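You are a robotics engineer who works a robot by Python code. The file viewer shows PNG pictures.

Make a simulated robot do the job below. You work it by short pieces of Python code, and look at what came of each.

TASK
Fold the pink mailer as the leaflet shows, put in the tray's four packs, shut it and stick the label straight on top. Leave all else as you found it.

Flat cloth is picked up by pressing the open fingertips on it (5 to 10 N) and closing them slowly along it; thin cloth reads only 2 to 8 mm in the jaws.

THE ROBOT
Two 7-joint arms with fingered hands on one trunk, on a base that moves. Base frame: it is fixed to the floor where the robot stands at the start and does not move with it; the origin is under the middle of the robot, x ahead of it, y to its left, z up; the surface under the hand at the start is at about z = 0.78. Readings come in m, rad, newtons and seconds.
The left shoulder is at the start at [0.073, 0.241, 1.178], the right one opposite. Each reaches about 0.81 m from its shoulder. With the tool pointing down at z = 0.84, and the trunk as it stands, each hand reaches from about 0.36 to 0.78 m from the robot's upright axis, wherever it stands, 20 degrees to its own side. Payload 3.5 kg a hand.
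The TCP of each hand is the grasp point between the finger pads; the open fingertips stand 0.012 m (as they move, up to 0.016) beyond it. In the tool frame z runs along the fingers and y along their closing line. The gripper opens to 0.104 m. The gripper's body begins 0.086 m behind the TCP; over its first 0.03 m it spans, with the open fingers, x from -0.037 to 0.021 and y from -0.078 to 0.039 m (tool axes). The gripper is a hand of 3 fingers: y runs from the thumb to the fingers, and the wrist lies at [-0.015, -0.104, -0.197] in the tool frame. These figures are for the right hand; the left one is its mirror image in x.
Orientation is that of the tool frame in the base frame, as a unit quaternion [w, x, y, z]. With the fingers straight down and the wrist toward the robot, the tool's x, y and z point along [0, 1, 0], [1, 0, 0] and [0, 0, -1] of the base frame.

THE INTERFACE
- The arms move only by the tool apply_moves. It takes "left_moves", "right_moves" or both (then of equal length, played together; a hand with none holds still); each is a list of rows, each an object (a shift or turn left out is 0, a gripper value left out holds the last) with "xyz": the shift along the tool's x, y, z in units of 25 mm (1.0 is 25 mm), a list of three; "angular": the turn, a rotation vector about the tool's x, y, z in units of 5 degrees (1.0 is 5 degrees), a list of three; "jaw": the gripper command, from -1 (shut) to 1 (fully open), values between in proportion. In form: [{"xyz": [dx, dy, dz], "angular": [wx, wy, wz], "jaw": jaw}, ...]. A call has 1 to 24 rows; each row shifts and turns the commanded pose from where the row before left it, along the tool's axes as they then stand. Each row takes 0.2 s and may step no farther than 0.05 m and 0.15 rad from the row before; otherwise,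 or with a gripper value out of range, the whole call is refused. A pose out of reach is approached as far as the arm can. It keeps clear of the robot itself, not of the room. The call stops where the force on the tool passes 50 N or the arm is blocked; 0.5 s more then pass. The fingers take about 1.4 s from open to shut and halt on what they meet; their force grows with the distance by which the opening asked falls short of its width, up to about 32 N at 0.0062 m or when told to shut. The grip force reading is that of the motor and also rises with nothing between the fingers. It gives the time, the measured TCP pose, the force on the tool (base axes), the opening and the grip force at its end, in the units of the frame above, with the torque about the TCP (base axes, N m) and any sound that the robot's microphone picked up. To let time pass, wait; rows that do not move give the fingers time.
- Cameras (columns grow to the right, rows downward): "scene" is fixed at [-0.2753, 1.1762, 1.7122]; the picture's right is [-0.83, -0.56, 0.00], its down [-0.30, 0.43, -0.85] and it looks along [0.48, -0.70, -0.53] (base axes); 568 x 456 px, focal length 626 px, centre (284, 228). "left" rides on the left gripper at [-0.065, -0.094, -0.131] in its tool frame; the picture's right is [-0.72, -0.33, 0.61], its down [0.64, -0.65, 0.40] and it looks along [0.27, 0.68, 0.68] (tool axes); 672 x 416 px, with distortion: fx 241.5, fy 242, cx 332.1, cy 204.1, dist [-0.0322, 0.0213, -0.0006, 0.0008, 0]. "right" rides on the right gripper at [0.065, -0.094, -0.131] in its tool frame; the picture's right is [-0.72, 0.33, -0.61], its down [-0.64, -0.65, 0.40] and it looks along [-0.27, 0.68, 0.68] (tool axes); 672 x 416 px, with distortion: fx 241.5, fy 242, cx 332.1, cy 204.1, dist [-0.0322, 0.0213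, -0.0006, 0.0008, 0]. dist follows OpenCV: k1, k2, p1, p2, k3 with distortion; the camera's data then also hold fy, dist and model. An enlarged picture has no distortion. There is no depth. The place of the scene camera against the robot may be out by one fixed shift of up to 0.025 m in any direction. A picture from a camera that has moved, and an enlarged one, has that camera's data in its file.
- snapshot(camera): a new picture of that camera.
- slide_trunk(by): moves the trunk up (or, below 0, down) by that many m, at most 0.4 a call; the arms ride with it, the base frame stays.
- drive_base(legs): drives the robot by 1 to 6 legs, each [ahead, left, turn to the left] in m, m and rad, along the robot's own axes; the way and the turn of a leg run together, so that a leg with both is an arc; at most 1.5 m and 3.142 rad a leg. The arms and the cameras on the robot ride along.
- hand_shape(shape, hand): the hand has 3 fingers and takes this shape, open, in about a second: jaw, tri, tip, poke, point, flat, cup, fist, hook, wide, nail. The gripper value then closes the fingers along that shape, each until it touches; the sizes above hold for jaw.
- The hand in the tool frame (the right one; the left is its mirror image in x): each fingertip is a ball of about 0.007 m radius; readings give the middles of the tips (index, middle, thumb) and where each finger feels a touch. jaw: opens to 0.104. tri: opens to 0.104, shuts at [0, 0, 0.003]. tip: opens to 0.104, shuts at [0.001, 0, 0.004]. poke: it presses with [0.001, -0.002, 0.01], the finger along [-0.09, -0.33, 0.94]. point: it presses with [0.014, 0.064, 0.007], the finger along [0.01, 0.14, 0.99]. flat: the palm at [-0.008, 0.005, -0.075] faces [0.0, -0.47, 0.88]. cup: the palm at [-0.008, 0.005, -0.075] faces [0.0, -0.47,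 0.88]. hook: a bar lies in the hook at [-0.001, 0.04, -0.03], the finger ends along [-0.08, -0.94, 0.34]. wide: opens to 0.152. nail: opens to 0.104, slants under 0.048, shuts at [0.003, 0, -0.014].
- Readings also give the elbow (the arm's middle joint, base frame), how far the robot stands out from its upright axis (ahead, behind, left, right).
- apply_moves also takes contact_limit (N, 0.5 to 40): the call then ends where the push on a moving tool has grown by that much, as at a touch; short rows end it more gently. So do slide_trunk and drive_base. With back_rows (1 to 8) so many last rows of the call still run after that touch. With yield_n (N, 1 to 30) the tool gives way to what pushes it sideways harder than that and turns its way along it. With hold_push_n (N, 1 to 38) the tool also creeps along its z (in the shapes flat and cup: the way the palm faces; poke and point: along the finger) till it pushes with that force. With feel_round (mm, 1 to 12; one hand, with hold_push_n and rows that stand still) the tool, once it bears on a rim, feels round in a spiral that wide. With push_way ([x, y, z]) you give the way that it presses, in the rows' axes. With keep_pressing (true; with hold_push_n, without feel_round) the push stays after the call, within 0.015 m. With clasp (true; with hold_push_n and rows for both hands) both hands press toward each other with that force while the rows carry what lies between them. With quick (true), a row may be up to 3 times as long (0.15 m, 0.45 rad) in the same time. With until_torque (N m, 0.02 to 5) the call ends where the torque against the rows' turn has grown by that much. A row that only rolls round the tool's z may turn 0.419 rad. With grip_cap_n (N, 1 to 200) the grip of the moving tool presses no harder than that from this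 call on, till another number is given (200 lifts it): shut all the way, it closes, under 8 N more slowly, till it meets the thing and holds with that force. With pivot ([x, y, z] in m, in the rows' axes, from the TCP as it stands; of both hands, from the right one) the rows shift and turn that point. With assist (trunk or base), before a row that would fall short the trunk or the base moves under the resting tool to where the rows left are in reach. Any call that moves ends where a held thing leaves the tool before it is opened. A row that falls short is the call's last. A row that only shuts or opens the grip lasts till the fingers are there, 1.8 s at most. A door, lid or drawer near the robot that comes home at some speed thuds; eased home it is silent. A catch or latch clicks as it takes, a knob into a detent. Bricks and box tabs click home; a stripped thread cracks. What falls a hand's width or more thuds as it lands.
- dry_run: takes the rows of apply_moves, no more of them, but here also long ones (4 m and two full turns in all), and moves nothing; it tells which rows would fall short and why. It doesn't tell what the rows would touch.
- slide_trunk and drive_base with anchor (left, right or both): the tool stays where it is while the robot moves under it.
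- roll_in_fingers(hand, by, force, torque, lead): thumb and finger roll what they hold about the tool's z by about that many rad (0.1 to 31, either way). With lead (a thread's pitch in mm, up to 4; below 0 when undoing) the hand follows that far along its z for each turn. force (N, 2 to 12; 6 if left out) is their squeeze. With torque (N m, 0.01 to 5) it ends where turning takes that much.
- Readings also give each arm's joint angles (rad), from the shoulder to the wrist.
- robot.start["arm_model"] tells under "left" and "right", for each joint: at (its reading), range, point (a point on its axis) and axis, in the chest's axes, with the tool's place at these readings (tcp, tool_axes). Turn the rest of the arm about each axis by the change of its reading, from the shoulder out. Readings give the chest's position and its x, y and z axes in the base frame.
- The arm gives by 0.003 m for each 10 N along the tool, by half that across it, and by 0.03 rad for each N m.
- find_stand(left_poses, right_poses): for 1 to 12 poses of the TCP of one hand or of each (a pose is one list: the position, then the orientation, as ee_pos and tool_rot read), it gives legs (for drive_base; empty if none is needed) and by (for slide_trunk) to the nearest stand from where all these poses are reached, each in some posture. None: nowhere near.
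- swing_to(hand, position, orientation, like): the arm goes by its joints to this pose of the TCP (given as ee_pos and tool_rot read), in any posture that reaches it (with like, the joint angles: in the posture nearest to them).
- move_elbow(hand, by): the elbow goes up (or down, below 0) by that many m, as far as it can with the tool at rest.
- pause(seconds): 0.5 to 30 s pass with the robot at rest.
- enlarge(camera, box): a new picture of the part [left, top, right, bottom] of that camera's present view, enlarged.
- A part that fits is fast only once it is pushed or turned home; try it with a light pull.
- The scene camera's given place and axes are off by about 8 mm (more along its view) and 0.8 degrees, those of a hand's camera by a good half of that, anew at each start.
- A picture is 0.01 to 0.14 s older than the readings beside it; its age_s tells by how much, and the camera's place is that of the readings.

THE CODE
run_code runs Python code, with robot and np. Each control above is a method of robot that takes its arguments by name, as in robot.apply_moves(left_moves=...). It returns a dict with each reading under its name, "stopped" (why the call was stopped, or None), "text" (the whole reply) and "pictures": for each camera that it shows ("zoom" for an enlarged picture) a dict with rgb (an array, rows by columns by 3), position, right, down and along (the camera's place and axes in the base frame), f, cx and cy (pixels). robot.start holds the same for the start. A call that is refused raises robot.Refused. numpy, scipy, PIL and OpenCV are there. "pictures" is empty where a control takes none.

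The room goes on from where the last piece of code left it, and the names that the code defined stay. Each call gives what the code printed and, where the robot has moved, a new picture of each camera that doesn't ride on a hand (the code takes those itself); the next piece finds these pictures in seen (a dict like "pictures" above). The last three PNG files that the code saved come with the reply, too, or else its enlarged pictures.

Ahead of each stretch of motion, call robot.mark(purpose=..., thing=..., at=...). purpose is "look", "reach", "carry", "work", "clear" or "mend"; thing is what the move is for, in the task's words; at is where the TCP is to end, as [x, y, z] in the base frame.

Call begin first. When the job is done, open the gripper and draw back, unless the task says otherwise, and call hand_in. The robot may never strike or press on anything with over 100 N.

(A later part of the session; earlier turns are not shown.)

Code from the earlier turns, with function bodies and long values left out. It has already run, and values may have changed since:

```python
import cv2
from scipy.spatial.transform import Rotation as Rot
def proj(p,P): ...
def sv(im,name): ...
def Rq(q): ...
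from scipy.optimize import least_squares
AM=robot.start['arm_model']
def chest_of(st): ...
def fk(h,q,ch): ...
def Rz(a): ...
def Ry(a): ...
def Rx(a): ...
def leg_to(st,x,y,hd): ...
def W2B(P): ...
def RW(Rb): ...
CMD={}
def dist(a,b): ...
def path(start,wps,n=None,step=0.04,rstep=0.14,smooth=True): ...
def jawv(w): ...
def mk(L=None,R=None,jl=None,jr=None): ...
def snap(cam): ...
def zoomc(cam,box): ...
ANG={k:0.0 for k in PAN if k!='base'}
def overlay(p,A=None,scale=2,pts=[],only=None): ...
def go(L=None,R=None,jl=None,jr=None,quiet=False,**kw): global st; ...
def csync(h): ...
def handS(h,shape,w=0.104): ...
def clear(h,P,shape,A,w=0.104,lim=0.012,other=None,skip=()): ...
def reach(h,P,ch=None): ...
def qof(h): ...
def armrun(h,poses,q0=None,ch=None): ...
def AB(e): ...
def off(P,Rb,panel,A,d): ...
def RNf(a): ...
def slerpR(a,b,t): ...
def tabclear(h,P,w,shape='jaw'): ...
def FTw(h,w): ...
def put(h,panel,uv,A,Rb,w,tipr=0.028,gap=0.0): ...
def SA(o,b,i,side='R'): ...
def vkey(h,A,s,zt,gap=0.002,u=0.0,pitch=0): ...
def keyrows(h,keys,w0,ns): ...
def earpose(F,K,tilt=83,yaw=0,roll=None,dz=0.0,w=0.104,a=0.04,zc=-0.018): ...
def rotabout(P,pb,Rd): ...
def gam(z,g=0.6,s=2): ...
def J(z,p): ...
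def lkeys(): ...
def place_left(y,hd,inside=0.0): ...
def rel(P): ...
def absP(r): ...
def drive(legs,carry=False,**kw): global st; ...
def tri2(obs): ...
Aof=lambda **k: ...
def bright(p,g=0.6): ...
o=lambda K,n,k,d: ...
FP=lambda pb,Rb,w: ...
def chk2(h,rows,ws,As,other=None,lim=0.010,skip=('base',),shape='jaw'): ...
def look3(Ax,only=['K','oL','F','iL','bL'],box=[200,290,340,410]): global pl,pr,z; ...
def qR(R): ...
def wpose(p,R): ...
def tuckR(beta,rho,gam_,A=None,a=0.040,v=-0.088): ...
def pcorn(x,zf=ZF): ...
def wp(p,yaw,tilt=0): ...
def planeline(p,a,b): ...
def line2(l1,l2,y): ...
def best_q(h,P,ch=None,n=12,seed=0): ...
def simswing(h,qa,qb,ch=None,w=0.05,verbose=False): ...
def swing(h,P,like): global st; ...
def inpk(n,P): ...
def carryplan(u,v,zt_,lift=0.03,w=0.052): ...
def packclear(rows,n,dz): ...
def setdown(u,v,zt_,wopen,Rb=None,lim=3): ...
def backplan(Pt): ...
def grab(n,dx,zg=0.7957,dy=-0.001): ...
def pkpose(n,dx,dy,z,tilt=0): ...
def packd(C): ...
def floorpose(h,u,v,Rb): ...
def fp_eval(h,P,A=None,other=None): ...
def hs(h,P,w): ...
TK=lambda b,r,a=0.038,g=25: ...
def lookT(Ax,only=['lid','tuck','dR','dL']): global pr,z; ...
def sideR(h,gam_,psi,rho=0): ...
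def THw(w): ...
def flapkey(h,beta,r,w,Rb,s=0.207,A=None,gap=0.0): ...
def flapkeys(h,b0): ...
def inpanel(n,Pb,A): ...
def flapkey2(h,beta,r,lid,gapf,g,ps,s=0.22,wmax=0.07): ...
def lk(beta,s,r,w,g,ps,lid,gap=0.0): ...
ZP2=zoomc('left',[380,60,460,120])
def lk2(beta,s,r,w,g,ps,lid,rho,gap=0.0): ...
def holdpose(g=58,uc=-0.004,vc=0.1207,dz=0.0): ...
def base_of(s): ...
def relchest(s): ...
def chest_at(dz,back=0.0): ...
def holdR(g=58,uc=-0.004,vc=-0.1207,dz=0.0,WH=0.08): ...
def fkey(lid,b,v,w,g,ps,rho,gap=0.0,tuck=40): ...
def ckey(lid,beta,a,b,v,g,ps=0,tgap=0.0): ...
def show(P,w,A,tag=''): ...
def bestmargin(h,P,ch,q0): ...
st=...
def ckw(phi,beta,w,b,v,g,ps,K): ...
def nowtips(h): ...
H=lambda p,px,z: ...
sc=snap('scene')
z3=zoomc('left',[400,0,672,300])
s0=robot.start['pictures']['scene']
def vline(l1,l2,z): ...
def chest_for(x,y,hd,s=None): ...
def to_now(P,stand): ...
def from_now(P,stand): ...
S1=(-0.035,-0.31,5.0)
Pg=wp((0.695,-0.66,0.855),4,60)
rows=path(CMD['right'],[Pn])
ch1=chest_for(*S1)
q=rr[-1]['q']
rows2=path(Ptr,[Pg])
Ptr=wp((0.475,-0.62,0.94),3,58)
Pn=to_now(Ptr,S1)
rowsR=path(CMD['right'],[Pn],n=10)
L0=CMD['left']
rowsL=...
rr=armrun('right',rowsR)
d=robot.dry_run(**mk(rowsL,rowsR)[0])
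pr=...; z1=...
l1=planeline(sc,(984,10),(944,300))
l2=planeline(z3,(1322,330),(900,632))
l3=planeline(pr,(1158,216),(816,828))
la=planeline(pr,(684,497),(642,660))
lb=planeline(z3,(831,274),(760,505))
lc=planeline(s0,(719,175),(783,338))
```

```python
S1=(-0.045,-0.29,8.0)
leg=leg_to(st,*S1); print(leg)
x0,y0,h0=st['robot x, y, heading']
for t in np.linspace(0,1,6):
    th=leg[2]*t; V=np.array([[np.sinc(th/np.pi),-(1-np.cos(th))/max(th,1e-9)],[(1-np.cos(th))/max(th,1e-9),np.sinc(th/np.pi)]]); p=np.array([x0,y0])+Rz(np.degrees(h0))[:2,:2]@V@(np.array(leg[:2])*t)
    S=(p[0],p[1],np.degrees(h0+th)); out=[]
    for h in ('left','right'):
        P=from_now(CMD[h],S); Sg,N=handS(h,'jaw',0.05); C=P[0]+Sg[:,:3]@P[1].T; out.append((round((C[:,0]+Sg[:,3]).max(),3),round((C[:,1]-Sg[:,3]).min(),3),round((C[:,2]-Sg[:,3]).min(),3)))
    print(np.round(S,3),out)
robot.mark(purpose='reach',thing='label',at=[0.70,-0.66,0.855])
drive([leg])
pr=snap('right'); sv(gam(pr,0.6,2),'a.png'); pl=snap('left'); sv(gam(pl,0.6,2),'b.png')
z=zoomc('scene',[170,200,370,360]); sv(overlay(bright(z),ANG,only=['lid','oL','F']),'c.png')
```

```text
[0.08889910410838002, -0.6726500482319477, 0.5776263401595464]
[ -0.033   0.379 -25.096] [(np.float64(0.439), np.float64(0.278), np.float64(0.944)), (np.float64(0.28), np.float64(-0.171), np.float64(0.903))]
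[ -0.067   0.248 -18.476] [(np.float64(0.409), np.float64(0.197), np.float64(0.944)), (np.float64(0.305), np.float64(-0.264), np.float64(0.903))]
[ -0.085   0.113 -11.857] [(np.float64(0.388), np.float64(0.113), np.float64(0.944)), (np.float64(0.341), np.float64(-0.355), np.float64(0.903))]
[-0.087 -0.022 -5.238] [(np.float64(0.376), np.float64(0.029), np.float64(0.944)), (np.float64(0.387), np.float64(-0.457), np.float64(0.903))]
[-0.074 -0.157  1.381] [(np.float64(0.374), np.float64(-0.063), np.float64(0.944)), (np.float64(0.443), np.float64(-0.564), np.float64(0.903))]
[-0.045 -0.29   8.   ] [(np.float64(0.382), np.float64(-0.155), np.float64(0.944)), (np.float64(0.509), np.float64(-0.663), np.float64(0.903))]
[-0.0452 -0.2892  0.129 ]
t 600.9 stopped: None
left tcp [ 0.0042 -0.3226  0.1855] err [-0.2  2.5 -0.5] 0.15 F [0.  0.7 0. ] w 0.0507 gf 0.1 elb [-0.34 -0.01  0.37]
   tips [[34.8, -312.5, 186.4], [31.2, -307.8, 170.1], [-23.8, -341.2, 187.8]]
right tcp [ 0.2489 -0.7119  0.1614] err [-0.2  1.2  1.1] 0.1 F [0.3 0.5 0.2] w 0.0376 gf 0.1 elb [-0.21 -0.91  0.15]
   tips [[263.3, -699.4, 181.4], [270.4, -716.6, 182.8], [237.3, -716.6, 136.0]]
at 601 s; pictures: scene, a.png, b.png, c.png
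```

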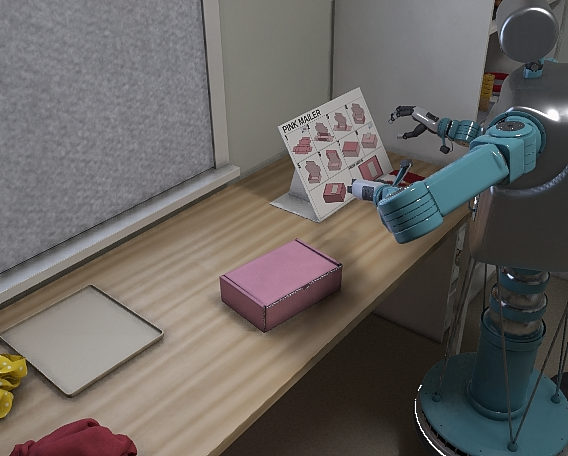

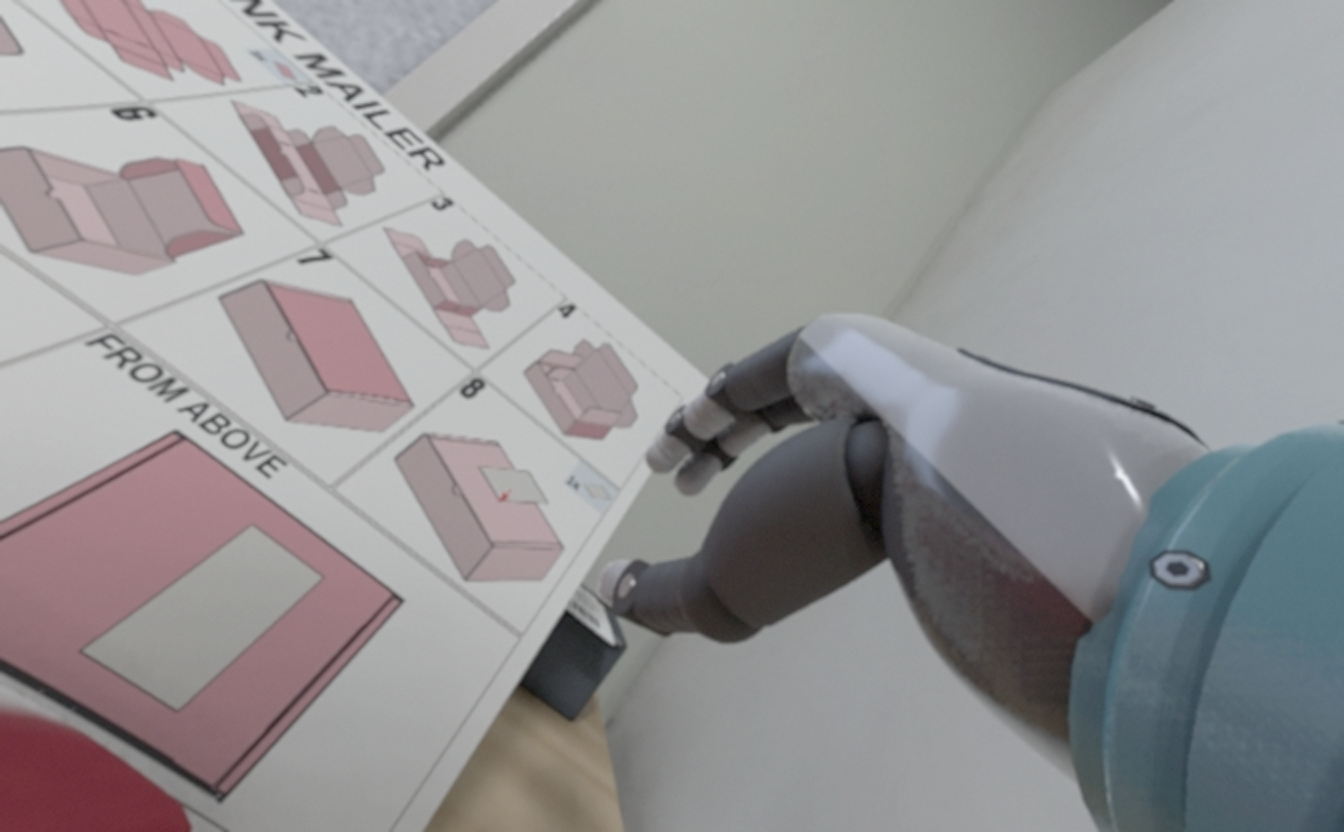

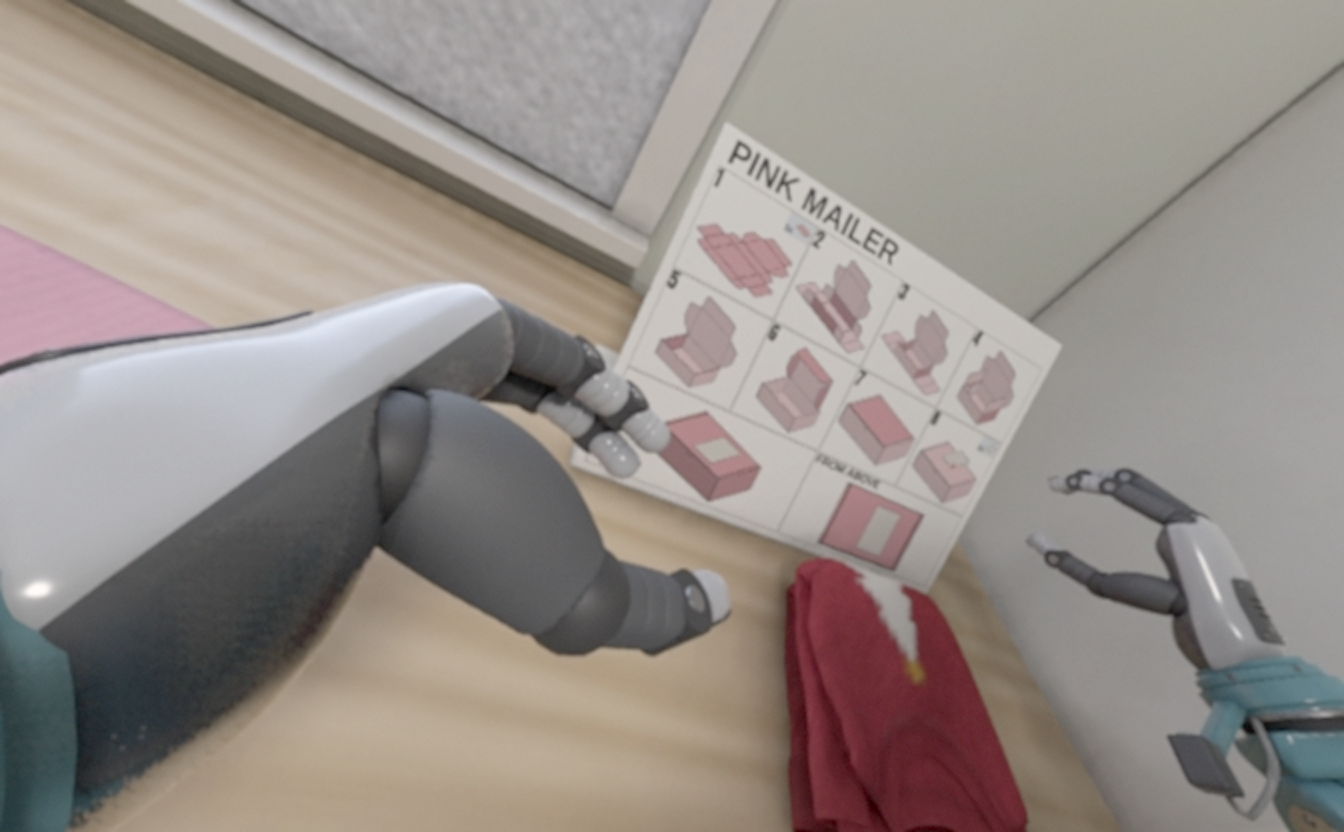

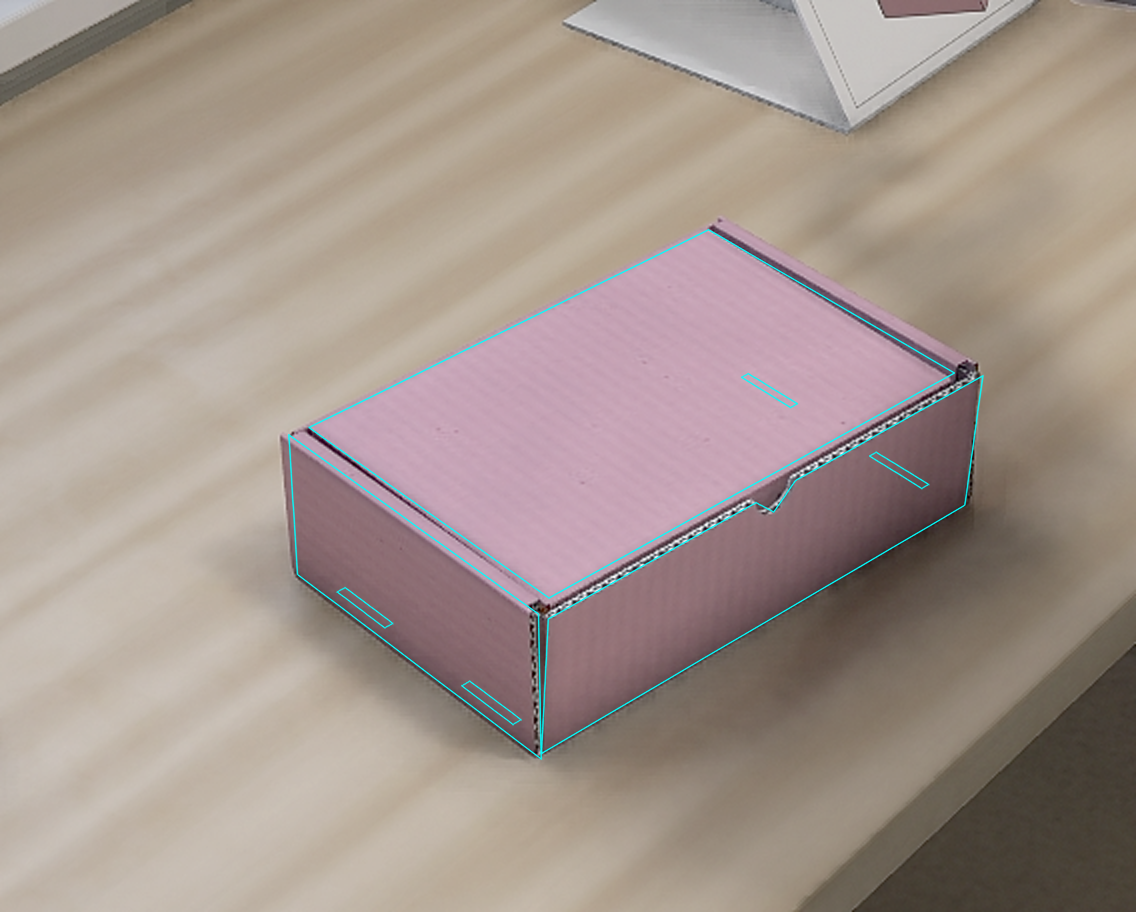

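```python
PR1,PL1=pr,pl
ZD1=zoomc('right',[240,270,360,380]); sv(gam(ZD1,0.55,2),'a.png')
print('table right edge R',H(pr,(600,695),0.78),H(pr,(622,828),0.78),'L',H(pl,(958,545),0.78),H(pl,(1122,830),0.78))
print('disp corner',H(pr,(574,719),0.78),H(pr,(522,686),0.78))
la=planeline(pr,(645,470),(425,830)); lb=planeline(pl,(1061,346),(928,592))
print('leaflet right edge',[vline(la,lb,z_).tolist() for z_ in (0.78,0.86,0.95,1.045)],H(pl,(928,592),0.78))
b1=planeline(sc,(668,10),(665,190)); b2=planeline(pl,(1344,62),(1030,320)); b3=planeline(pr,(1040,103),(890,310))
print('shelf back',vline(b1,b3,1.2),vline(b2,b3,1.2))
ZS=zoomc('right',[400,0,672,200]); sv(gam(ZS,0.8,2),'b.png')
ZS_=zoomc('scene',[380,100,568,400]); sv(gam(ZS_,0.6,2),'c.png')
```

```text
table right edge R [ 0.809 -0.754  0.78 ] [ 0.621 -0.734  0.78 ] L [ 0.578 -0.722  0.78 ] [ 0.285 -0.708  0.78 ]
disp corner [ 0.72  -0.707  0.78 ] [ 0.715 -0.652  0.78 ]
leaflet right edge [[0.476, -0.584, 0.78], [0.521, -0.586, 0.86], [0.571, -0.587, 0.95], [0.625, -0.588, 1.045]] [ 0.484 -0.595  0.78 ]
shelf back [ 0.834 -0.776  1.2  ] [ 0.837 -0.778  1.2  ]
at 601 s; pictures: a.png, b.png, c.png
```

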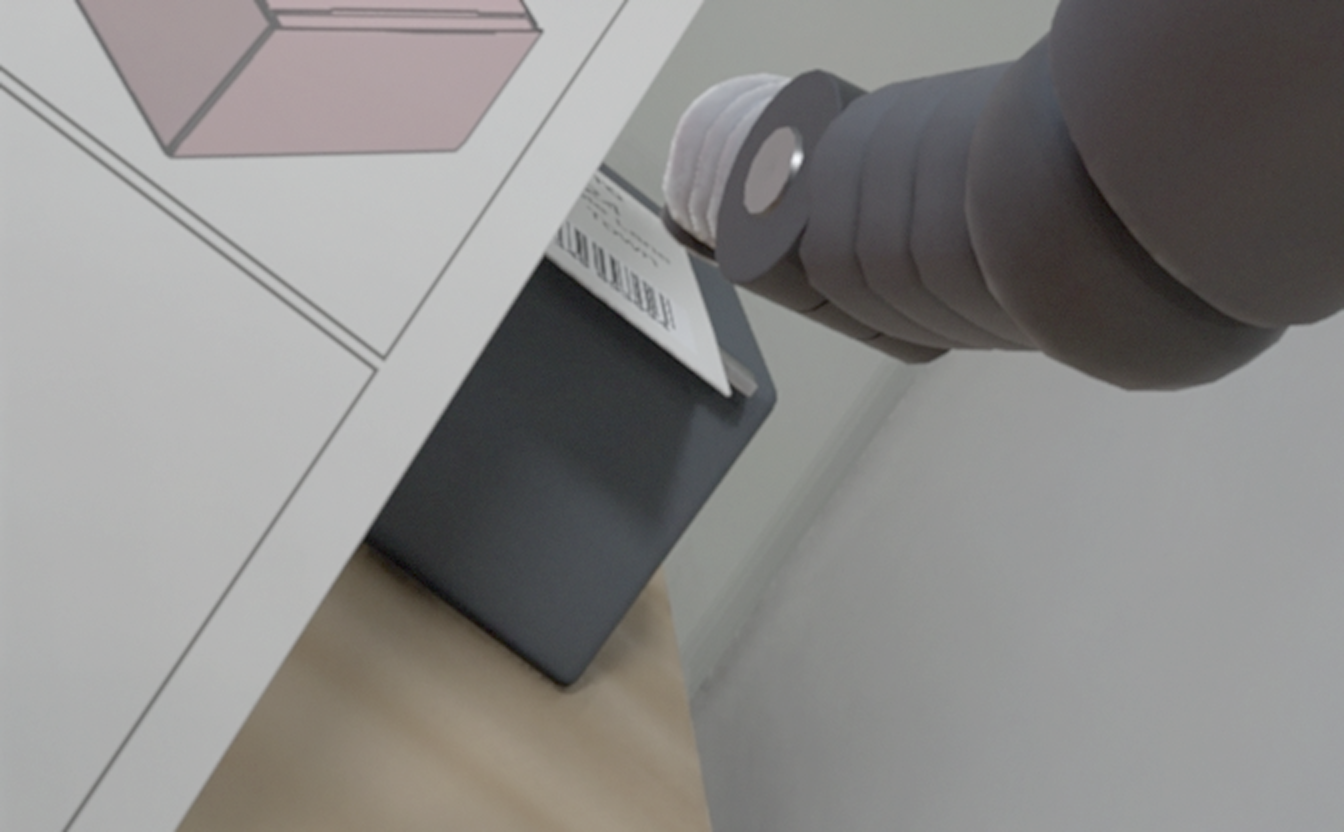

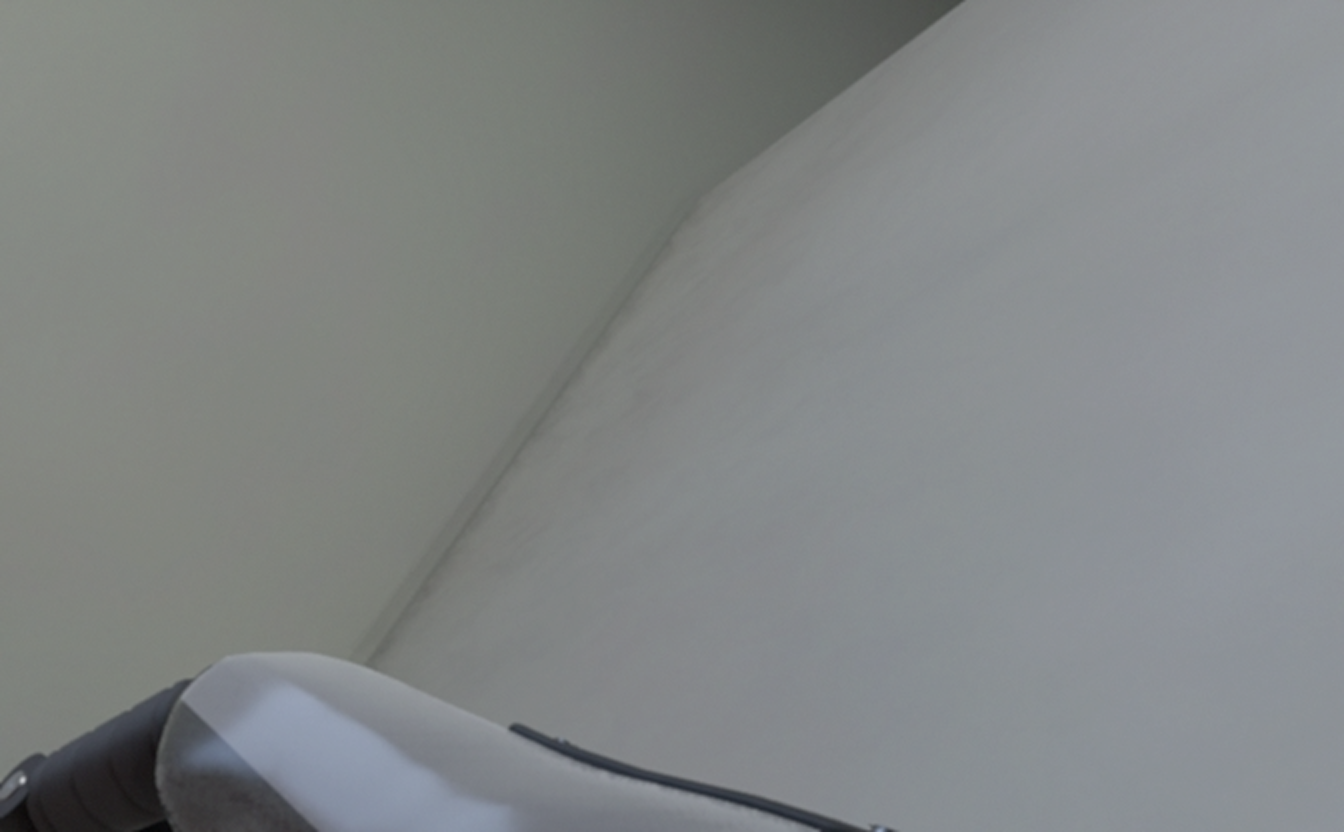

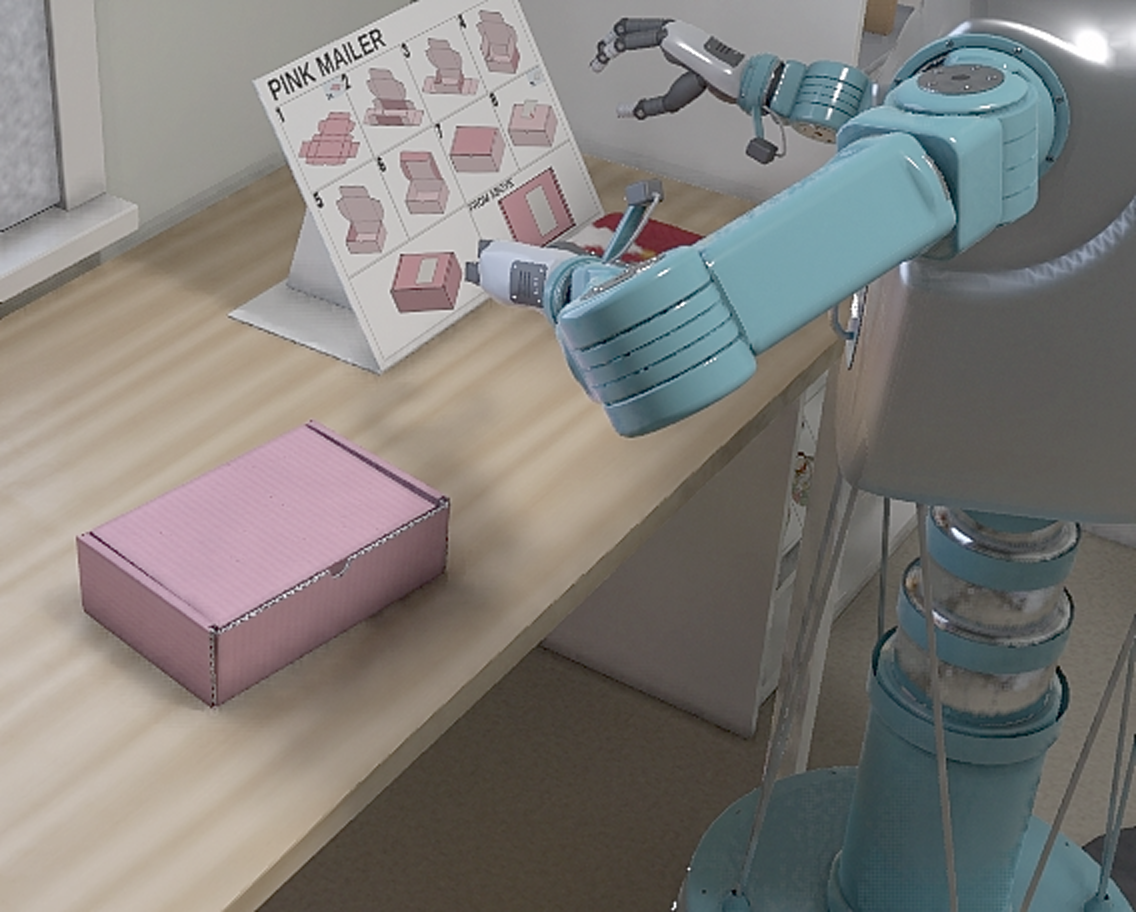

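```python
print('shelf foot',H(ZS_,(545,648),0.0),H(ZS_,(752,737),0.0))
def ovhand(p,h,w,g=0.6,parts=('wrist','cam','palm','palm2')):
    im=gam(p,g,2).copy(); P=(np.array(st[h+'_ee_pos']),Rq(st[h+'_tool_rot'])); S,N=handS(h,'jaw',w)
    for nm in parts:
        idx=np.where(N==nm)[0]
        for i in (idx[0],idx[-1]):
            c=P[0]+P[1]@S[i,:3]; uv=2*proj(p,c); dep=np.dot(c-p['position'],p['along']); r=2*p['f']*S[i,3]/dep
            cv2.circle(im,tuple(int(x) for x in uv),int(r),(255,255,0),1)
    return im
ZH1=zoomc('scene',[345,150,435,230]); sv(ovhand(ZH1,'left',0.05),'a.png')
ZH2=zoomc('scene',[385,90,495,170]); sv(ovhand(ZH2,'right',0.04),'b.png')
ZH3=zoomc('left',[510,220,672,416]); sv(ovhand(ZH3,'right',0.04),'c.png')
```

```text
shelf foot [ 0.593 -0.77  -0.   ] [ 0.278 -0.753  0.   ]
at 601 s; pictures: a.png, b.png, c.png
```

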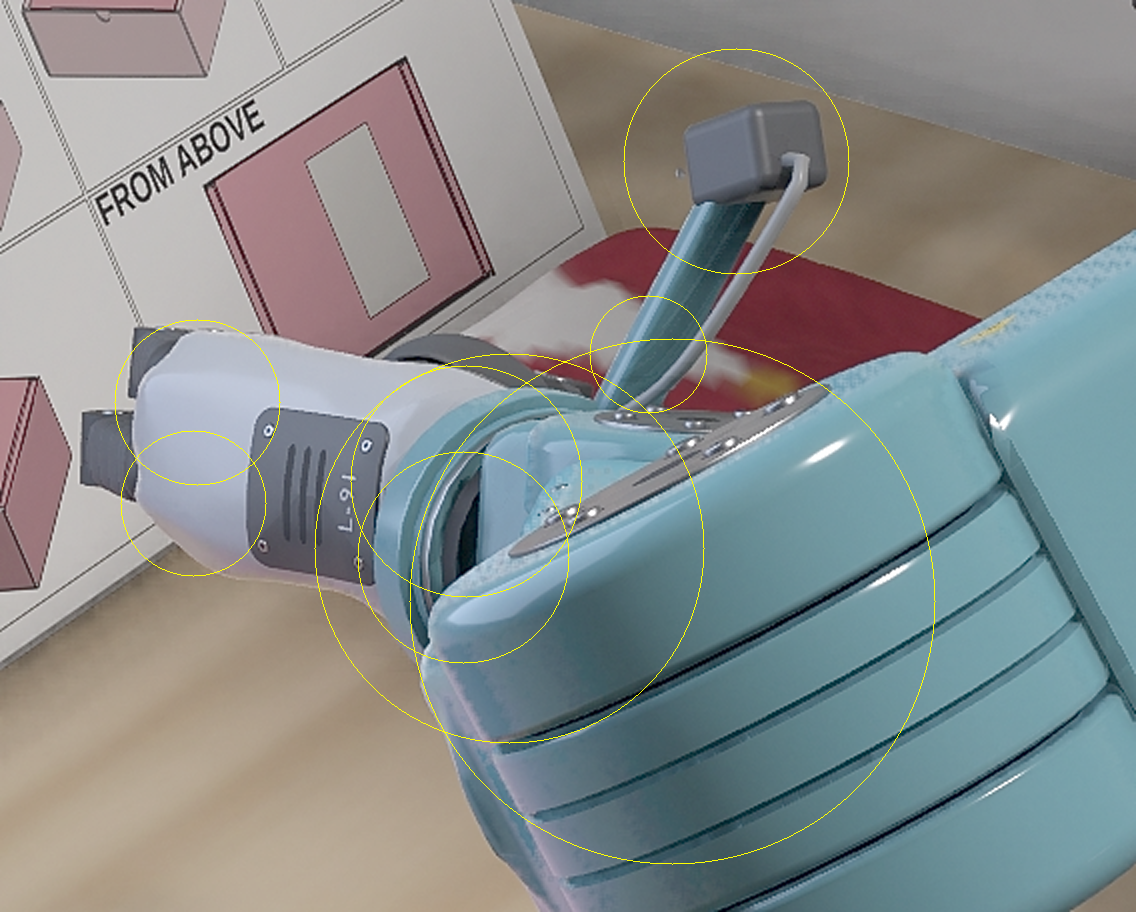

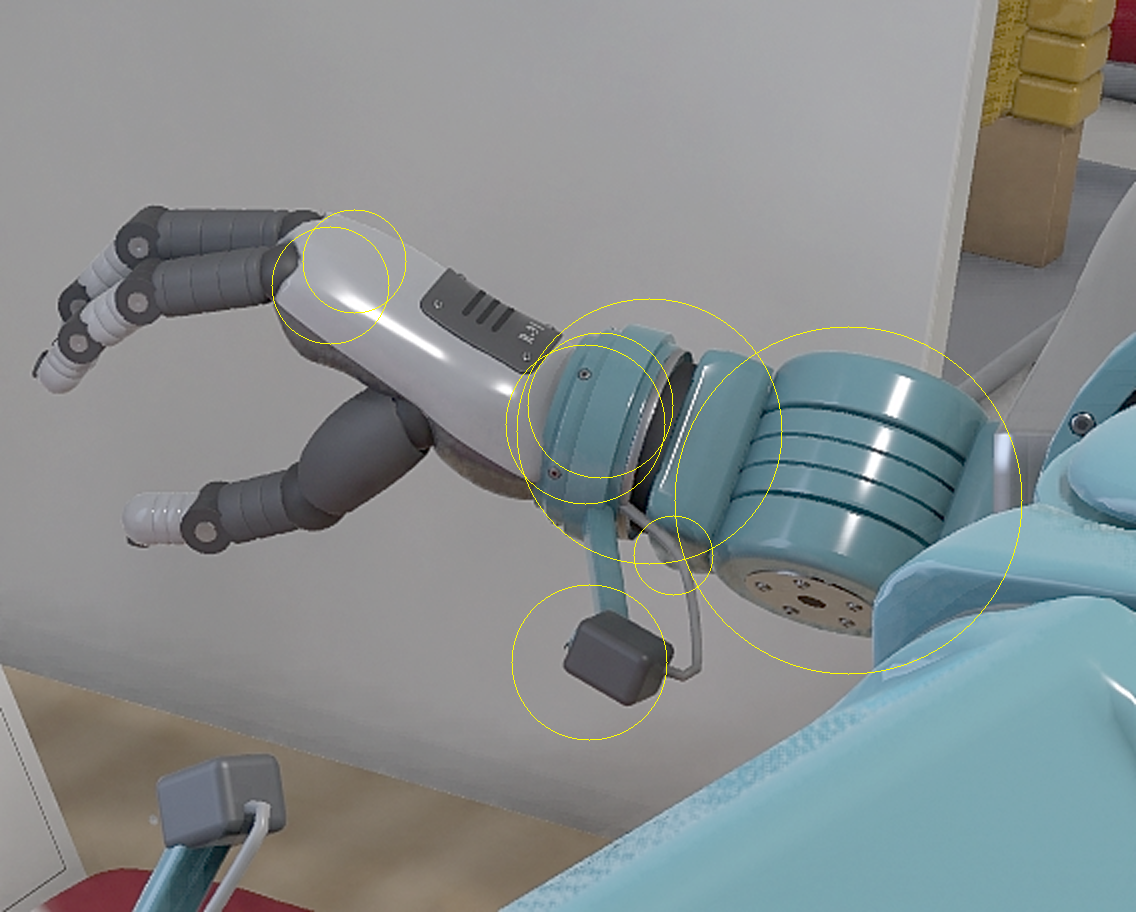

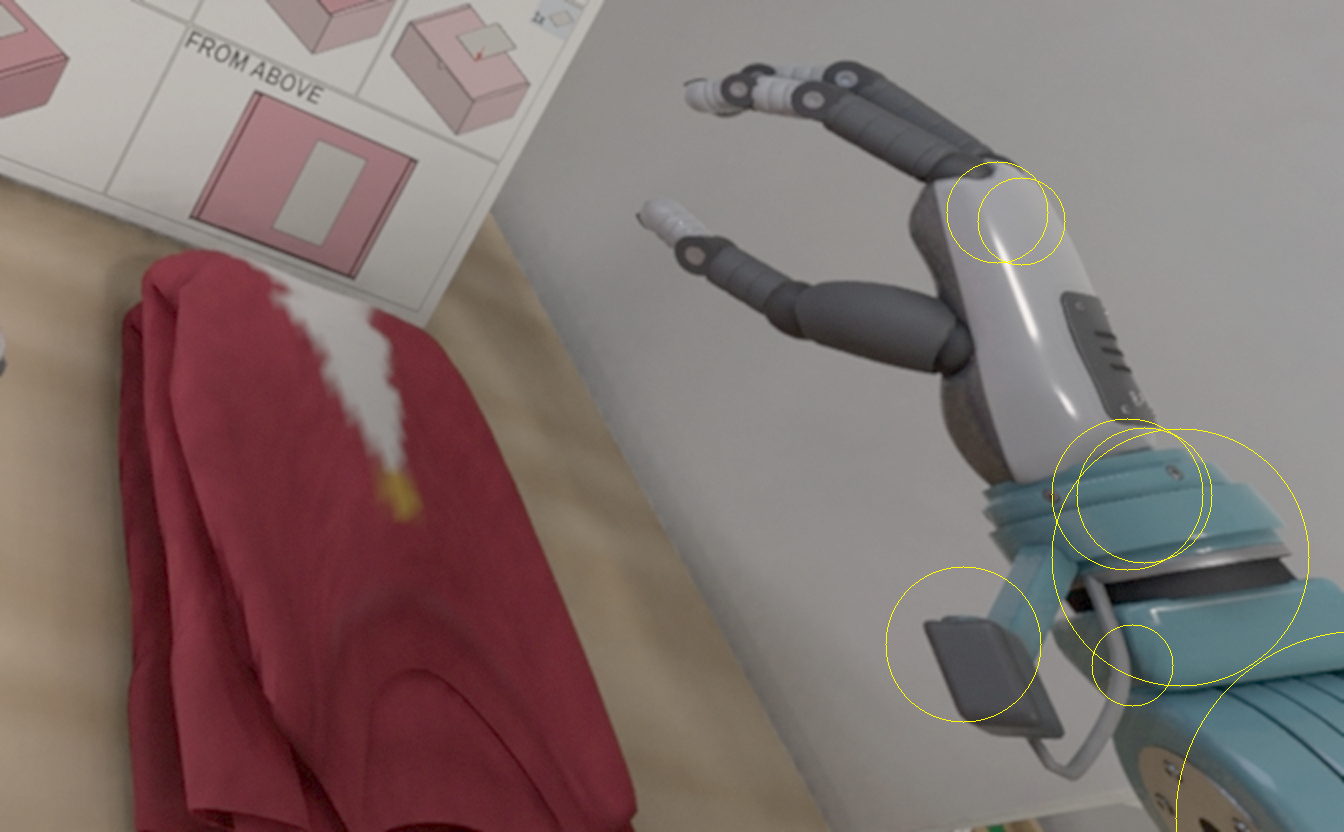

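```python
def hand2(h,P,w):
    S,N=handS(h,'jaw',w); m=(N!='wrist')&(N!='cam'); S=S[m]; N=N[m]; sg=1 if h=='right' else -1
    ex=[(-0.013,-0.068,-0.145,0.037),(-0.014,-0.086,-0.171,0.042),(-0.015,-0.104,-0.197,0.050),(0.067,-0.099,-0.136,0.014),(0.071,-0.109,-0.146,0.014),(0.04,-0.085,-0.14,0.009)]
    ex=np.array(ex); ex[:,0]*=sg; S=np.r_[S,ex]; N=np.r_[N,['ring','ring','wrist','cam','cam','cam']]
    return P[0]+S[:,:3]@P[1].T,S[:,3],N
def boxd(C,c,hx,R=np.eye(3)):
    q=np.abs((C-np.array(c))@R)-np.array(hx); return np.linalg.norm(np.maximum(q,0),axis=1)+np.minimum(q.max(1),0)
LBR=np.array([0.476,-0.584,0.78]); LTR=np.array([0.625,-0.590,1.045]); LBL=np.array([0.514,-0.172,0.78])
e1=(LBL-LBR)/np.linalg.norm(LBL-LBR); e2=LTR-LBR; e2-=e1*(e2@e1); hl=np.linalg.norm(e2); e2/=hl; RL=np.array([e1,e2,np.cross(e1,e2)]).T
OBS={'leaflet':(LBR+e1*0.207+e2*hl/2,(0.207+0.004,hl/2,0.003),RL),
     'shelf':(np.array([0.265,-0.728,0.9])+Rz(-4.95)@np.array([0.29,-0.35,0]),(0.29,0.35,0.9),Rz(-4.95)),
     'shirt':((0.355,-0.50,0.805),(0.115,0.115,0.028),Rz(-4.95)),
     'disp':((0.777,-0.655,0.8165),(0.055,0.055,0.0365),Rz(-3)),
     'table':(np.array([0.2115,0.062,0.76])+Rz(-4.95)@np.array([0.35,0.3,0]),(0.35,1.065,0.02),Rz(-4.95))}
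def wclear(h,P,w,pts=None,lim=0.03):
    C,r,N=hand2(h,P,w)
    if pts is not None:
        fa=np.linspace(pts[3],pts[5],8); ua=np.linspace(pts[1],pts[3],6)
        C=np.r_[C,fa,ua,[pts[3]]]; r=np.r_[r,[0.045]*8,[0.05]*6,0.062]; N=np.r_[N,['forearm']*8,['upper']*6,['elbow']]
    out=[]
    for k,o in OBS.items():
        d=boxd(C,*o)-r; i=d.argmin()
        if d[i]<lim: out.append((int(round(d[i]*1000)),k,str(N[i])))
    return sorted(out)
def pu(p,yaw,pitch,roll=0):
    R0=np.array([[0,-1,0],[0,0,-1],[1,0,0]],float).T; return (np.array(p,float),Rz(yaw)@Ry(pitch)@Rx(roll)@R0)
CH=chest_of(st); qn=qof('right'); print(np.round(fk('right',qn,CH)[2],3))
for yaw in (-5,-1,3):
  for pit in (0,8):
    Pg=pu((0.69,-0.657,0.855),yaw,pit); print(yaw,pit,reach('right',Pg),wclear('right',Pg,0.03))
Pg=pu((0.69,-0.657,0.855),-1,0); Pp=pu((0.51,-0.635,0.915),-3,3)
for P in (Pp,Pg):
    print(reach('right',P),wclear('right',P,0.04)); 
    for s_ in best_q('right',P,n=16)[:6]: print('  ',s_)
```

```text
[[ 0.05  -0.451  1.187]
 [ 0.059 -0.518  1.187]
 [ 0.028 -0.56   1.112]
 [-0.015 -0.66   0.929]
 [ 0.078 -0.653  0.921]
 [ 0.259 -0.613  0.957]
 [ 0.314 -0.607  0.962]]
-5 0 0.504 [(0, 'leaflet', 'ring'), (20, 'disp', 'middle'), (22, 'table', 'middle'), (23, 'shelf', 'cam')]
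-5 8 0.507 [(0, 'leaflet', 'ring'), (23, 'disp', 'middle'), (23, 'shelf', 'cam'), (27, 'table', 'middle')]
-1 0 0.505 [(10, 'leaflet', 'ring'), (13, 'shelf', 'cam'), (21, 'disp', 'index'), (22, 'table', 'middle')]
-1 8 0.508 [(9, 'leaflet', 'ring'), (14, 'shelf', 'cam'), (24, 'disp', 'index'), (27, 'table', 'middle')]
3 0 0.508 [(3, 'shelf', 'cam'), (20, 'disp', 'index'), (20, 'leaflet', 'ring'), (22, 'table', 'middle')]
3 8 0.511 [(5, 'shelf', 'cam'), (19, 'leaflet', 'ring'), (24, 'disp', 'index'), (27, 'table', 'middle')]
0.319 [(24, 'shelf', 'cam'), (29, 'leaflet', 'middle'), (29, 'shirt', 'middle')]
   (0.33, [0.71, 1.42, -1.1, 2.19, 0.19, -0.91, -1.66], [0.15, -0.8, 1.13])
   (0.33, [0.65, 1.41, -1.04, 2.19, 0.2, -0.92, -1.68], [0.14, -0.8, 1.13])
   (0.33, [0.64, 1.41, -1.02, 2.19, 0.2, -0.92, -1.68], [0.14, -0.8, 1.13])
   (0.33, [0.43, 1.39, -0.79, 2.19, 0.22, -0.93, -1.74], [0.14, -0.8, 1.12])
   (0.33, [0.41, 1.38, -0.77, 2.19, 0.22, -0.93, -1.74], [0.14, -0.8, 1.12])
   (0.33, [0.34, 1.37, -0.69, 2.19, 0.22, -0.93, -1.77], [0.13, -0.8, 1.11])
0.505 [(10, 'leaflet', 'ring'), (13, 'shelf', 'cam'), (19, 'table', 'middle'), (21, 'disp', 'index')]
   (1.01, [1.07, 0.94, -1.34, 1.25, 0.4, -0.47, -2.0], [0.25, -0.72, 1.07])
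   (0.9, [1.0, 0.93, -1.22, 1.25, 0.43, -0.49, -2.1], [0.25, -0.72, 1.06])
   (0.89, [0.99, 0.93, -1.2, 1.25, 0.43, -0.49, -2.12], [0.25, -0.72, 1.06])
   (0.76, [0.89, 0.9, -1.02, 1.25, 0.45, -0.52, -2.25], [0.24, -0.72, 1.05])
   (0.69, [0.85, 0.88, -0.94, 1.25, 0.46, -0.54, -2.31], [0.24, -0.71, 1.04])
   (0.21, [0.97, -0.19, 1.16, 1.24, -0.05, -0.93, 2.09], [0.28, -0.46, 0.99])
at 601 s; pictures: none, as the robot has not moved
```

```python
for z_ in (0.850,0.853,0.856): print(z_,'near right corner',H(ZD1,(731,393),z_),'near edge',H(ZD1,(548,256),z_),'right edge',H(ZD1,(686,247),z_),'far',H(ZD1,(598,172),z_),'disp TR',H(ZD1,(776,397),z_),'ZP2 far',H(ZP2,(517,254),z_),H(ZP2,(617,241),z_))
print('disp BR',H(ZD1,(568,687),0.78),H(ZD1,(367,543),0.78))
def pd(p,yaw,pitch,roll=0):
    R0=np.array([[0,1,0],[0,0,1],[1,0,0]],float).T; return (np.array(p,float),Rz(yaw)@Ry(pitch)@Rx(roll)@R0)
for nm,F,pits in (('up',pu,(0,)),('down',pd,(22,30))):
  for pit in pits:
    for roll in (0,-10,-20,10,20):
        best=None
        for yaw in np.arange(-12,16,1.0):
            c=[x for x in wclear('right',F((0.69,-0.657,0.854),yaw,pit,roll),0.025,lim=0.05) if x[1] in('leaflet','shelf','table','shirt')]
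            if best is None or c[0][0]>best[0]: best=(c[0][0],yaw,c[:3])
        print(nm,pit,roll,best)
```

```text
0.85 near right corner [ 0.7   -0.688  0.85 ] near edge [ 0.7   -0.636  0.85 ] right edge [ 0.814 -0.7    0.85 ] far [ 0.824 -0.669  0.85 ] disp TR [ 0.725 -0.709  0.85 ] ZP2 far [ 0.812 -0.654  0.85 ] [ 0.806 -0.734  0.85 ]
0.853 near right corner [ 0.686 -0.682  0.853] near edge [ 0.685 -0.632  0.853] right edge [ 0.795 -0.693  0.853] far [ 0.805 -0.664  0.853] disp TR [ 0.71  -0.702  0.853] ZP2 far [ 0.808 -0.635  0.853] [ 0.802 -0.714  0.853]
0.856 near right corner [ 0.671 -0.676  0.856] near edge [ 0.67  -0.628  0.856] right edge [ 0.776 -0.687  0.856] far [ 0.785 -0.658  0.856] disp TR [ 0.694 -0.695  0.856] ZP2 far [ 0.803 -0.616  0.856] [ 0.797 -0.694  0.856]
disp BR [ 0.713 -0.704  0.78 ] [ 0.715 -0.648  0.78 ]
up 0 0 (10, np.float64(-1.0), [(10, 'leaflet', 'ring'), (13, 'shelf', 'cam'), (22, 'table', 'middle')])
up 0 -10 (16, np.float64(6.0), [(16, 'leaflet', 'ring'), (16, 'shelf', 'cam'), (20, 'table', 'middle')])
up 0 -20 (20, np.float64(12.0), [(20, 'table', 'middle'), (21, 'leaflet', 'ring'), (23, 'shelf', 'cam')])
up 0 10 (7, np.float64(-7.0), [(7, 'leaflet', 'ring'), (10, 'shelf', 'cam'), (25, 'table', 'middle')])
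up 0 20 (6, np.float64(-12.0), [(6, 'leaflet', 'ring'), (8, 'shelf', 'cam'), (26, 'table', 'index')])
down 22 0 (1, np.float64(1.0), [(1, 'table', 'wrist'), (2, 'leaflet', 'cam'), (2, 'shirt', 'wrist')])
down 22 -10 (4, np.float64(-3.0), [(4, 'table', 'cam'), (5, 'shirt', 'wrist'), (8, 'leaflet', 'cam')])
down 22 -20 (-3, np.float64(-9.0), [(-3, 'table', 'cam'), (-1, 'shirt', 'wrist'), (13, 'leaflet', 'cam')])
down 22 10 (-2, np.float64(11.0), [(-2, 'leaflet', 'cam'), (0, 'shelf', 'wrist'), (0, 'table', 'wrist')])
down 22 20 (-5, np.float64(15.0), [(-5, 'leaflet', 'cam'), (2, 'shelf', 'wrist'), (2, 'table', 'wrist')])
down 30 0 (0, np.float64(6.0), [(0, 'shelf', 'wrist'), (1, 'leaflet', 'cam'), (27, 'shirt', 'cam')])
down 30 -10 (2, np.float64(1.0), [(2, 'shelf', 'wrist'), (5, 'leaflet', 'cam'), (27, 'shirt', 'wrist')])
down 30 -20 (7, np.float64(-5.0), [(7, 'leaflet', 'cam'), (8, 'shelf', 'wrist'), (23, 'table', 'cam')])
down 30 10 (-1, np.float64(11.0), [(-1, 'leaflet', 'cam'), (-1, 'shelf', 'wrist'), (28, 'shirt', 'wrist')])
down 30 20 (-3, np.float64(15.0), [(-3, 'leaflet', 'cam'), (2, 'shelf', 'wrist'), (26, 'shirt', 'wrist')])
at 601 s; pictures: none, as the robot has not moved
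```

```python
def ik_q3(h,P,q3,q0,ch=None):
    ch=ch or chest_of(st); rg=np.array(AM[h]['range'])
    def f(q):
        pp,RR,_=fk(h,q,ch); return np.r_[pp-P[0],0.2*Rot.from_matrix(RR@P[1].T).as_rotvec(),0.1*(q[2]-q3)]
    s=least_squares(f,q0,max_nfev=100); return s.x,np.linalg.norm(s.fun[:6])
Pg=pu((0.694,-0.657,0.853),3,0,-7); Pp=pu((0.525,-0.645,0.925),0,4,-7)
for P,q0 in ((Pg,np.array([0.85,0.88,-0.94,1.25,0.46,-0.54,-2.31])),(Pp,np.array([0.34,1.37,-0.69,2.19,0.22,-0.93,-1.77]))):
    print(reach('right',P))
    for q3 in (-0.9,-0.6,-0.3,0,0.3,0.6):
        q0,e=ik_q3('right',P,q3,q0); pts=fk('right',q0,CH)[2]
        print(np.round(q0,2),round(e,4),np.round(pts[3],2),wclear('right',P,0.035,pts,lim=0.04)[:4], 'arm-shelf',round(float((boxd(np.linspace(pts[3],pts[5],10),*OBS['shelf'])).min()),3))
```

```text
0.51
[ 0.83  0.86 -0.9   1.21  0.44 -0.54 -2.47] 0.0 [ 0.24 -0.71  1.03] [(-28, 'shelf', 'elbow'), (12, 'leaflet', 'ring'), (16, 'disp', 'index'), (17, 'table', 'middle')] arm-shelf 0.026
[ 0.7   0.76 -0.6   1.21  0.45 -0.6  -2.71] 0.0 [ 0.23 -0.69  1.  ] [(-9, 'shelf', 'elbow'), (12, 'leaflet', 'ring'), (16, 'disp', 'index'), (17, 'table', 'middle')] arm-shelf 0.042
[ 0.61  0.62 -0.3   1.21  0.42 -0.67 -2.98] 0.0 [ 0.22 -0.67  0.98] [(12, 'leaflet', 'ring'), (16, 'disp', 'index'), (16, 'shelf', 'elbow'), (17, 'table', 'middle')] arm-shelf 0.067
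[ 0.58  0.43 -0.    1.21  0.36 -0.75 -3.26] 0.0 [ 0.22 -0.62  0.95] [(12, 'leaflet', 'ring'), (16, 'disp', 'index'), (17, 'shelf', 'cam'), (17, 'table', 'middle')] arm-shelf 0.101
[ 0.61  0.23  0.3   1.21  0.27 -0.82 -3.55] 0.0 [ 0.22 -0.57  0.94] [(12, 'leaflet', 'ring'), (16, 'disp', 'index'), (17, 'shelf', 'cam'), (17, 'table', 'middle')] arm-shelf 0.108
[ 0.7   0.05  0.6   1.21  0.16 -0.87 -3.84] 0.0 [ 0.24 -0.52  0.94] [(12, 'leaflet', 'ring'), (16, 'disp', 'index'), (17, 'shelf', 'cam'), (17, 'table', 'middle')] arm-shelf 0.108
0.329
[ 0.59  1.4  -0.9   2.14  0.29 -0.93 -1.91] 0.0 [ 0.14 -0.8   1.13] [(-12, 'shelf', 'forearm'), (38, 'leaflet', 'middle')] arm-shelf 0.032
[ 0.33  1.35 -0.6   2.14  0.31 -0.96 -2.  ] 0.0 [ 0.14 -0.8   1.11] [(-9, 'shelf', 'forearm'), (38, 'leaflet', 'middle')] arm-shelf 0.035
[ 0.11  1.22 -0.3   2.14  0.34 -1.01 -2.18] 0.0 [ 0.12 -0.79  1.07] [(-3, 'shelf', 'forearm'), (38, 'leaflet', 'middle')] arm-shelf 0.042
[ 0.01  0.88 -0.    2.14  0.36 -1.13 -2.56] 0.0 [ 0.09 -0.75  0.99] [(19, 'shelf', 'forearm'), (38, 'leaflet', 'middle')] arm-shelf 0.064
[ 0.11  0.34  0.3   2.14  0.28 -1.32 -3.16] 0.0 [ 0.09 -0.62  0.9 ] [(22, 'shelf', 'cam'), (38, 'leaflet', 'middle')] arm-shelf 0.11
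[ 0.33 -0.12  0.6   2.14  0.13 -1.43 -3.7 ] 0.0 [ 0.13 -0.49  0.89] [(22, 'shelf', 'cam'), (38, 'leaflet', 'middle')] arm-shelf 0.116
at 601 s; pictures: none, as the robot has not moved
```

```python
for S in ((-0.036,-0.20,7.4),(-0.033,-0.16,7.4)):
  ch=chest_for(*S); print(S)
  for P,q0 in ((Pg,np.array([0.85,0.88,-0.94,1.25,0.46,-0.54,-2.31])),(Pp,np.array([0.34,1.37,-0.69,2.19,0.22,-0.93,-1.77]))):
    print(' reach',reach('right',P,ch))
    for q3 in (-1.4,-1.0,-0.6,-0.3,0):
        q0,e=ik_q3('right',P,q3,q0,ch); pts=fk('right',q0,ch)[2]
        print('  ',np.round(q0,2),round(e,4),np.round(pts[3],2),[x for x in wclear('right',P,0.035,pts,lim=0.06) if x[2] in('elbow','forearm','upper')],round(float((boxd(np.linspace(pts[3],pts[5],10),*OBS['shelf'])).min()),3))
```

```text
(-0.036, -0.2, 7.4)
 reach 0.531
   [ 1.09  1.03 -1.4   1.05  0.73 -0.23 -2.44] 0.0 [ 0.25 -0.65  1.08] [] 0.08
   [ 0.88  0.98 -1.    1.05  0.84 -0.33 -2.78] 0.0 [ 0.24 -0.65  1.06] [] 0.083
   [ 0.7   0.88 -0.6   1.05  0.84 -0.44 -3.06] 0.0 [ 0.23 -0.63  1.03] [] 0.096
   [ 0.62  0.76 -0.3   1.05  0.79 -0.55 -3.26] 0.0 [ 0.22 -0.61  1.  ] [] 0.108
   [ 0.59  0.61 -0.    1.05  0.69 -0.66 -3.48] 0.0 [ 0.22 -0.58  0.98] [] 0.108
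 reach 0.359
   [ 0.99  1.62 -1.4   2.02  0.3  -0.59 -1.85] 0.0 [ 0.12 -0.73  1.18] [(22, 'shelf', 'forearm')] 0.067
   [ 0.57  1.63 -1.    2.02  0.28 -0.58 -1.81] 0.0 [ 0.12 -0.73  1.19] [(22, 'shelf', 'forearm')] 0.066
   [ 0.13  1.67 -0.6   2.02  0.23 -0.57 -1.72] 0.0 [ 0.13 -0.72  1.2 ] [(22, 'shelf', 'forearm')] 0.066
   [-0.29  1.82 -0.3   2.02  0.05 -0.54 -1.38] 0.0 [ 0.16 -0.71  1.23] [(18, 'shelf', 'forearm')] 0.064
   [-0.41  1.57  0.    2.    0.28 -0.66 -1.84] 0.0131 [ 0.13 -0.72  1.17] [] 0.069
(-0.033, -0.16, 7.4)
 reach 0.545
   [ 1.09  1.03 -1.4   0.92  1.34 -0.16 -3.06] 0.0 [ 0.25 -0.61  1.09] [] 0.108
   [ 0.89  0.99 -1.    0.92  1.25 -0.27 -3.22] 0.0 [ 0.24 -0.61  1.06] [] 0.108
   [ 0.73  0.9  -0.6   0.92  1.13 -0.4  -3.37] 0.0 [ 0.23 -0.6   1.03] [] 0.108
   [ 0.66  0.8  -0.3   0.92  1.02 -0.51 -3.5 ] 0.0 [ 0.23 -0.58  1.01] [] 0.108
   [ 0.63  0.67  0.    0.92  0.87 -0.63 -3.66] 0.0 [ 0.23 -0.56  0.99] [] 0.108
 reach 0.379
   [ 0.96  1.68 -1.4   1.93  0.34 -0.45 -1.89] 0.0 [ 0.11 -0.69  1.19] [] 0.084
   [ 0.52  1.7  -1.    1.93  0.25 -0.43 -1.76] 0.0 [ 0.12 -0.69  1.21] [] 0.084
   [ 0.02  1.78 -0.6   1.93  0.06 -0.41 -1.47] 0.0 [ 0.14 -0.68  1.23] [] 0.084
   [-0.42  2.   -0.37  1.92 -0.32 -0.47 -0.84] 0.0059 [ 0.19 -0.65  1.27] [] 0.092
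   [-0.42  1.57 -0.    1.89  0.28 -0.58 -1.84] 0.028 [ 0.14 -0.68  1.17] [] 0.089
at 601 s; pictures: none, as the robot has not moved
```

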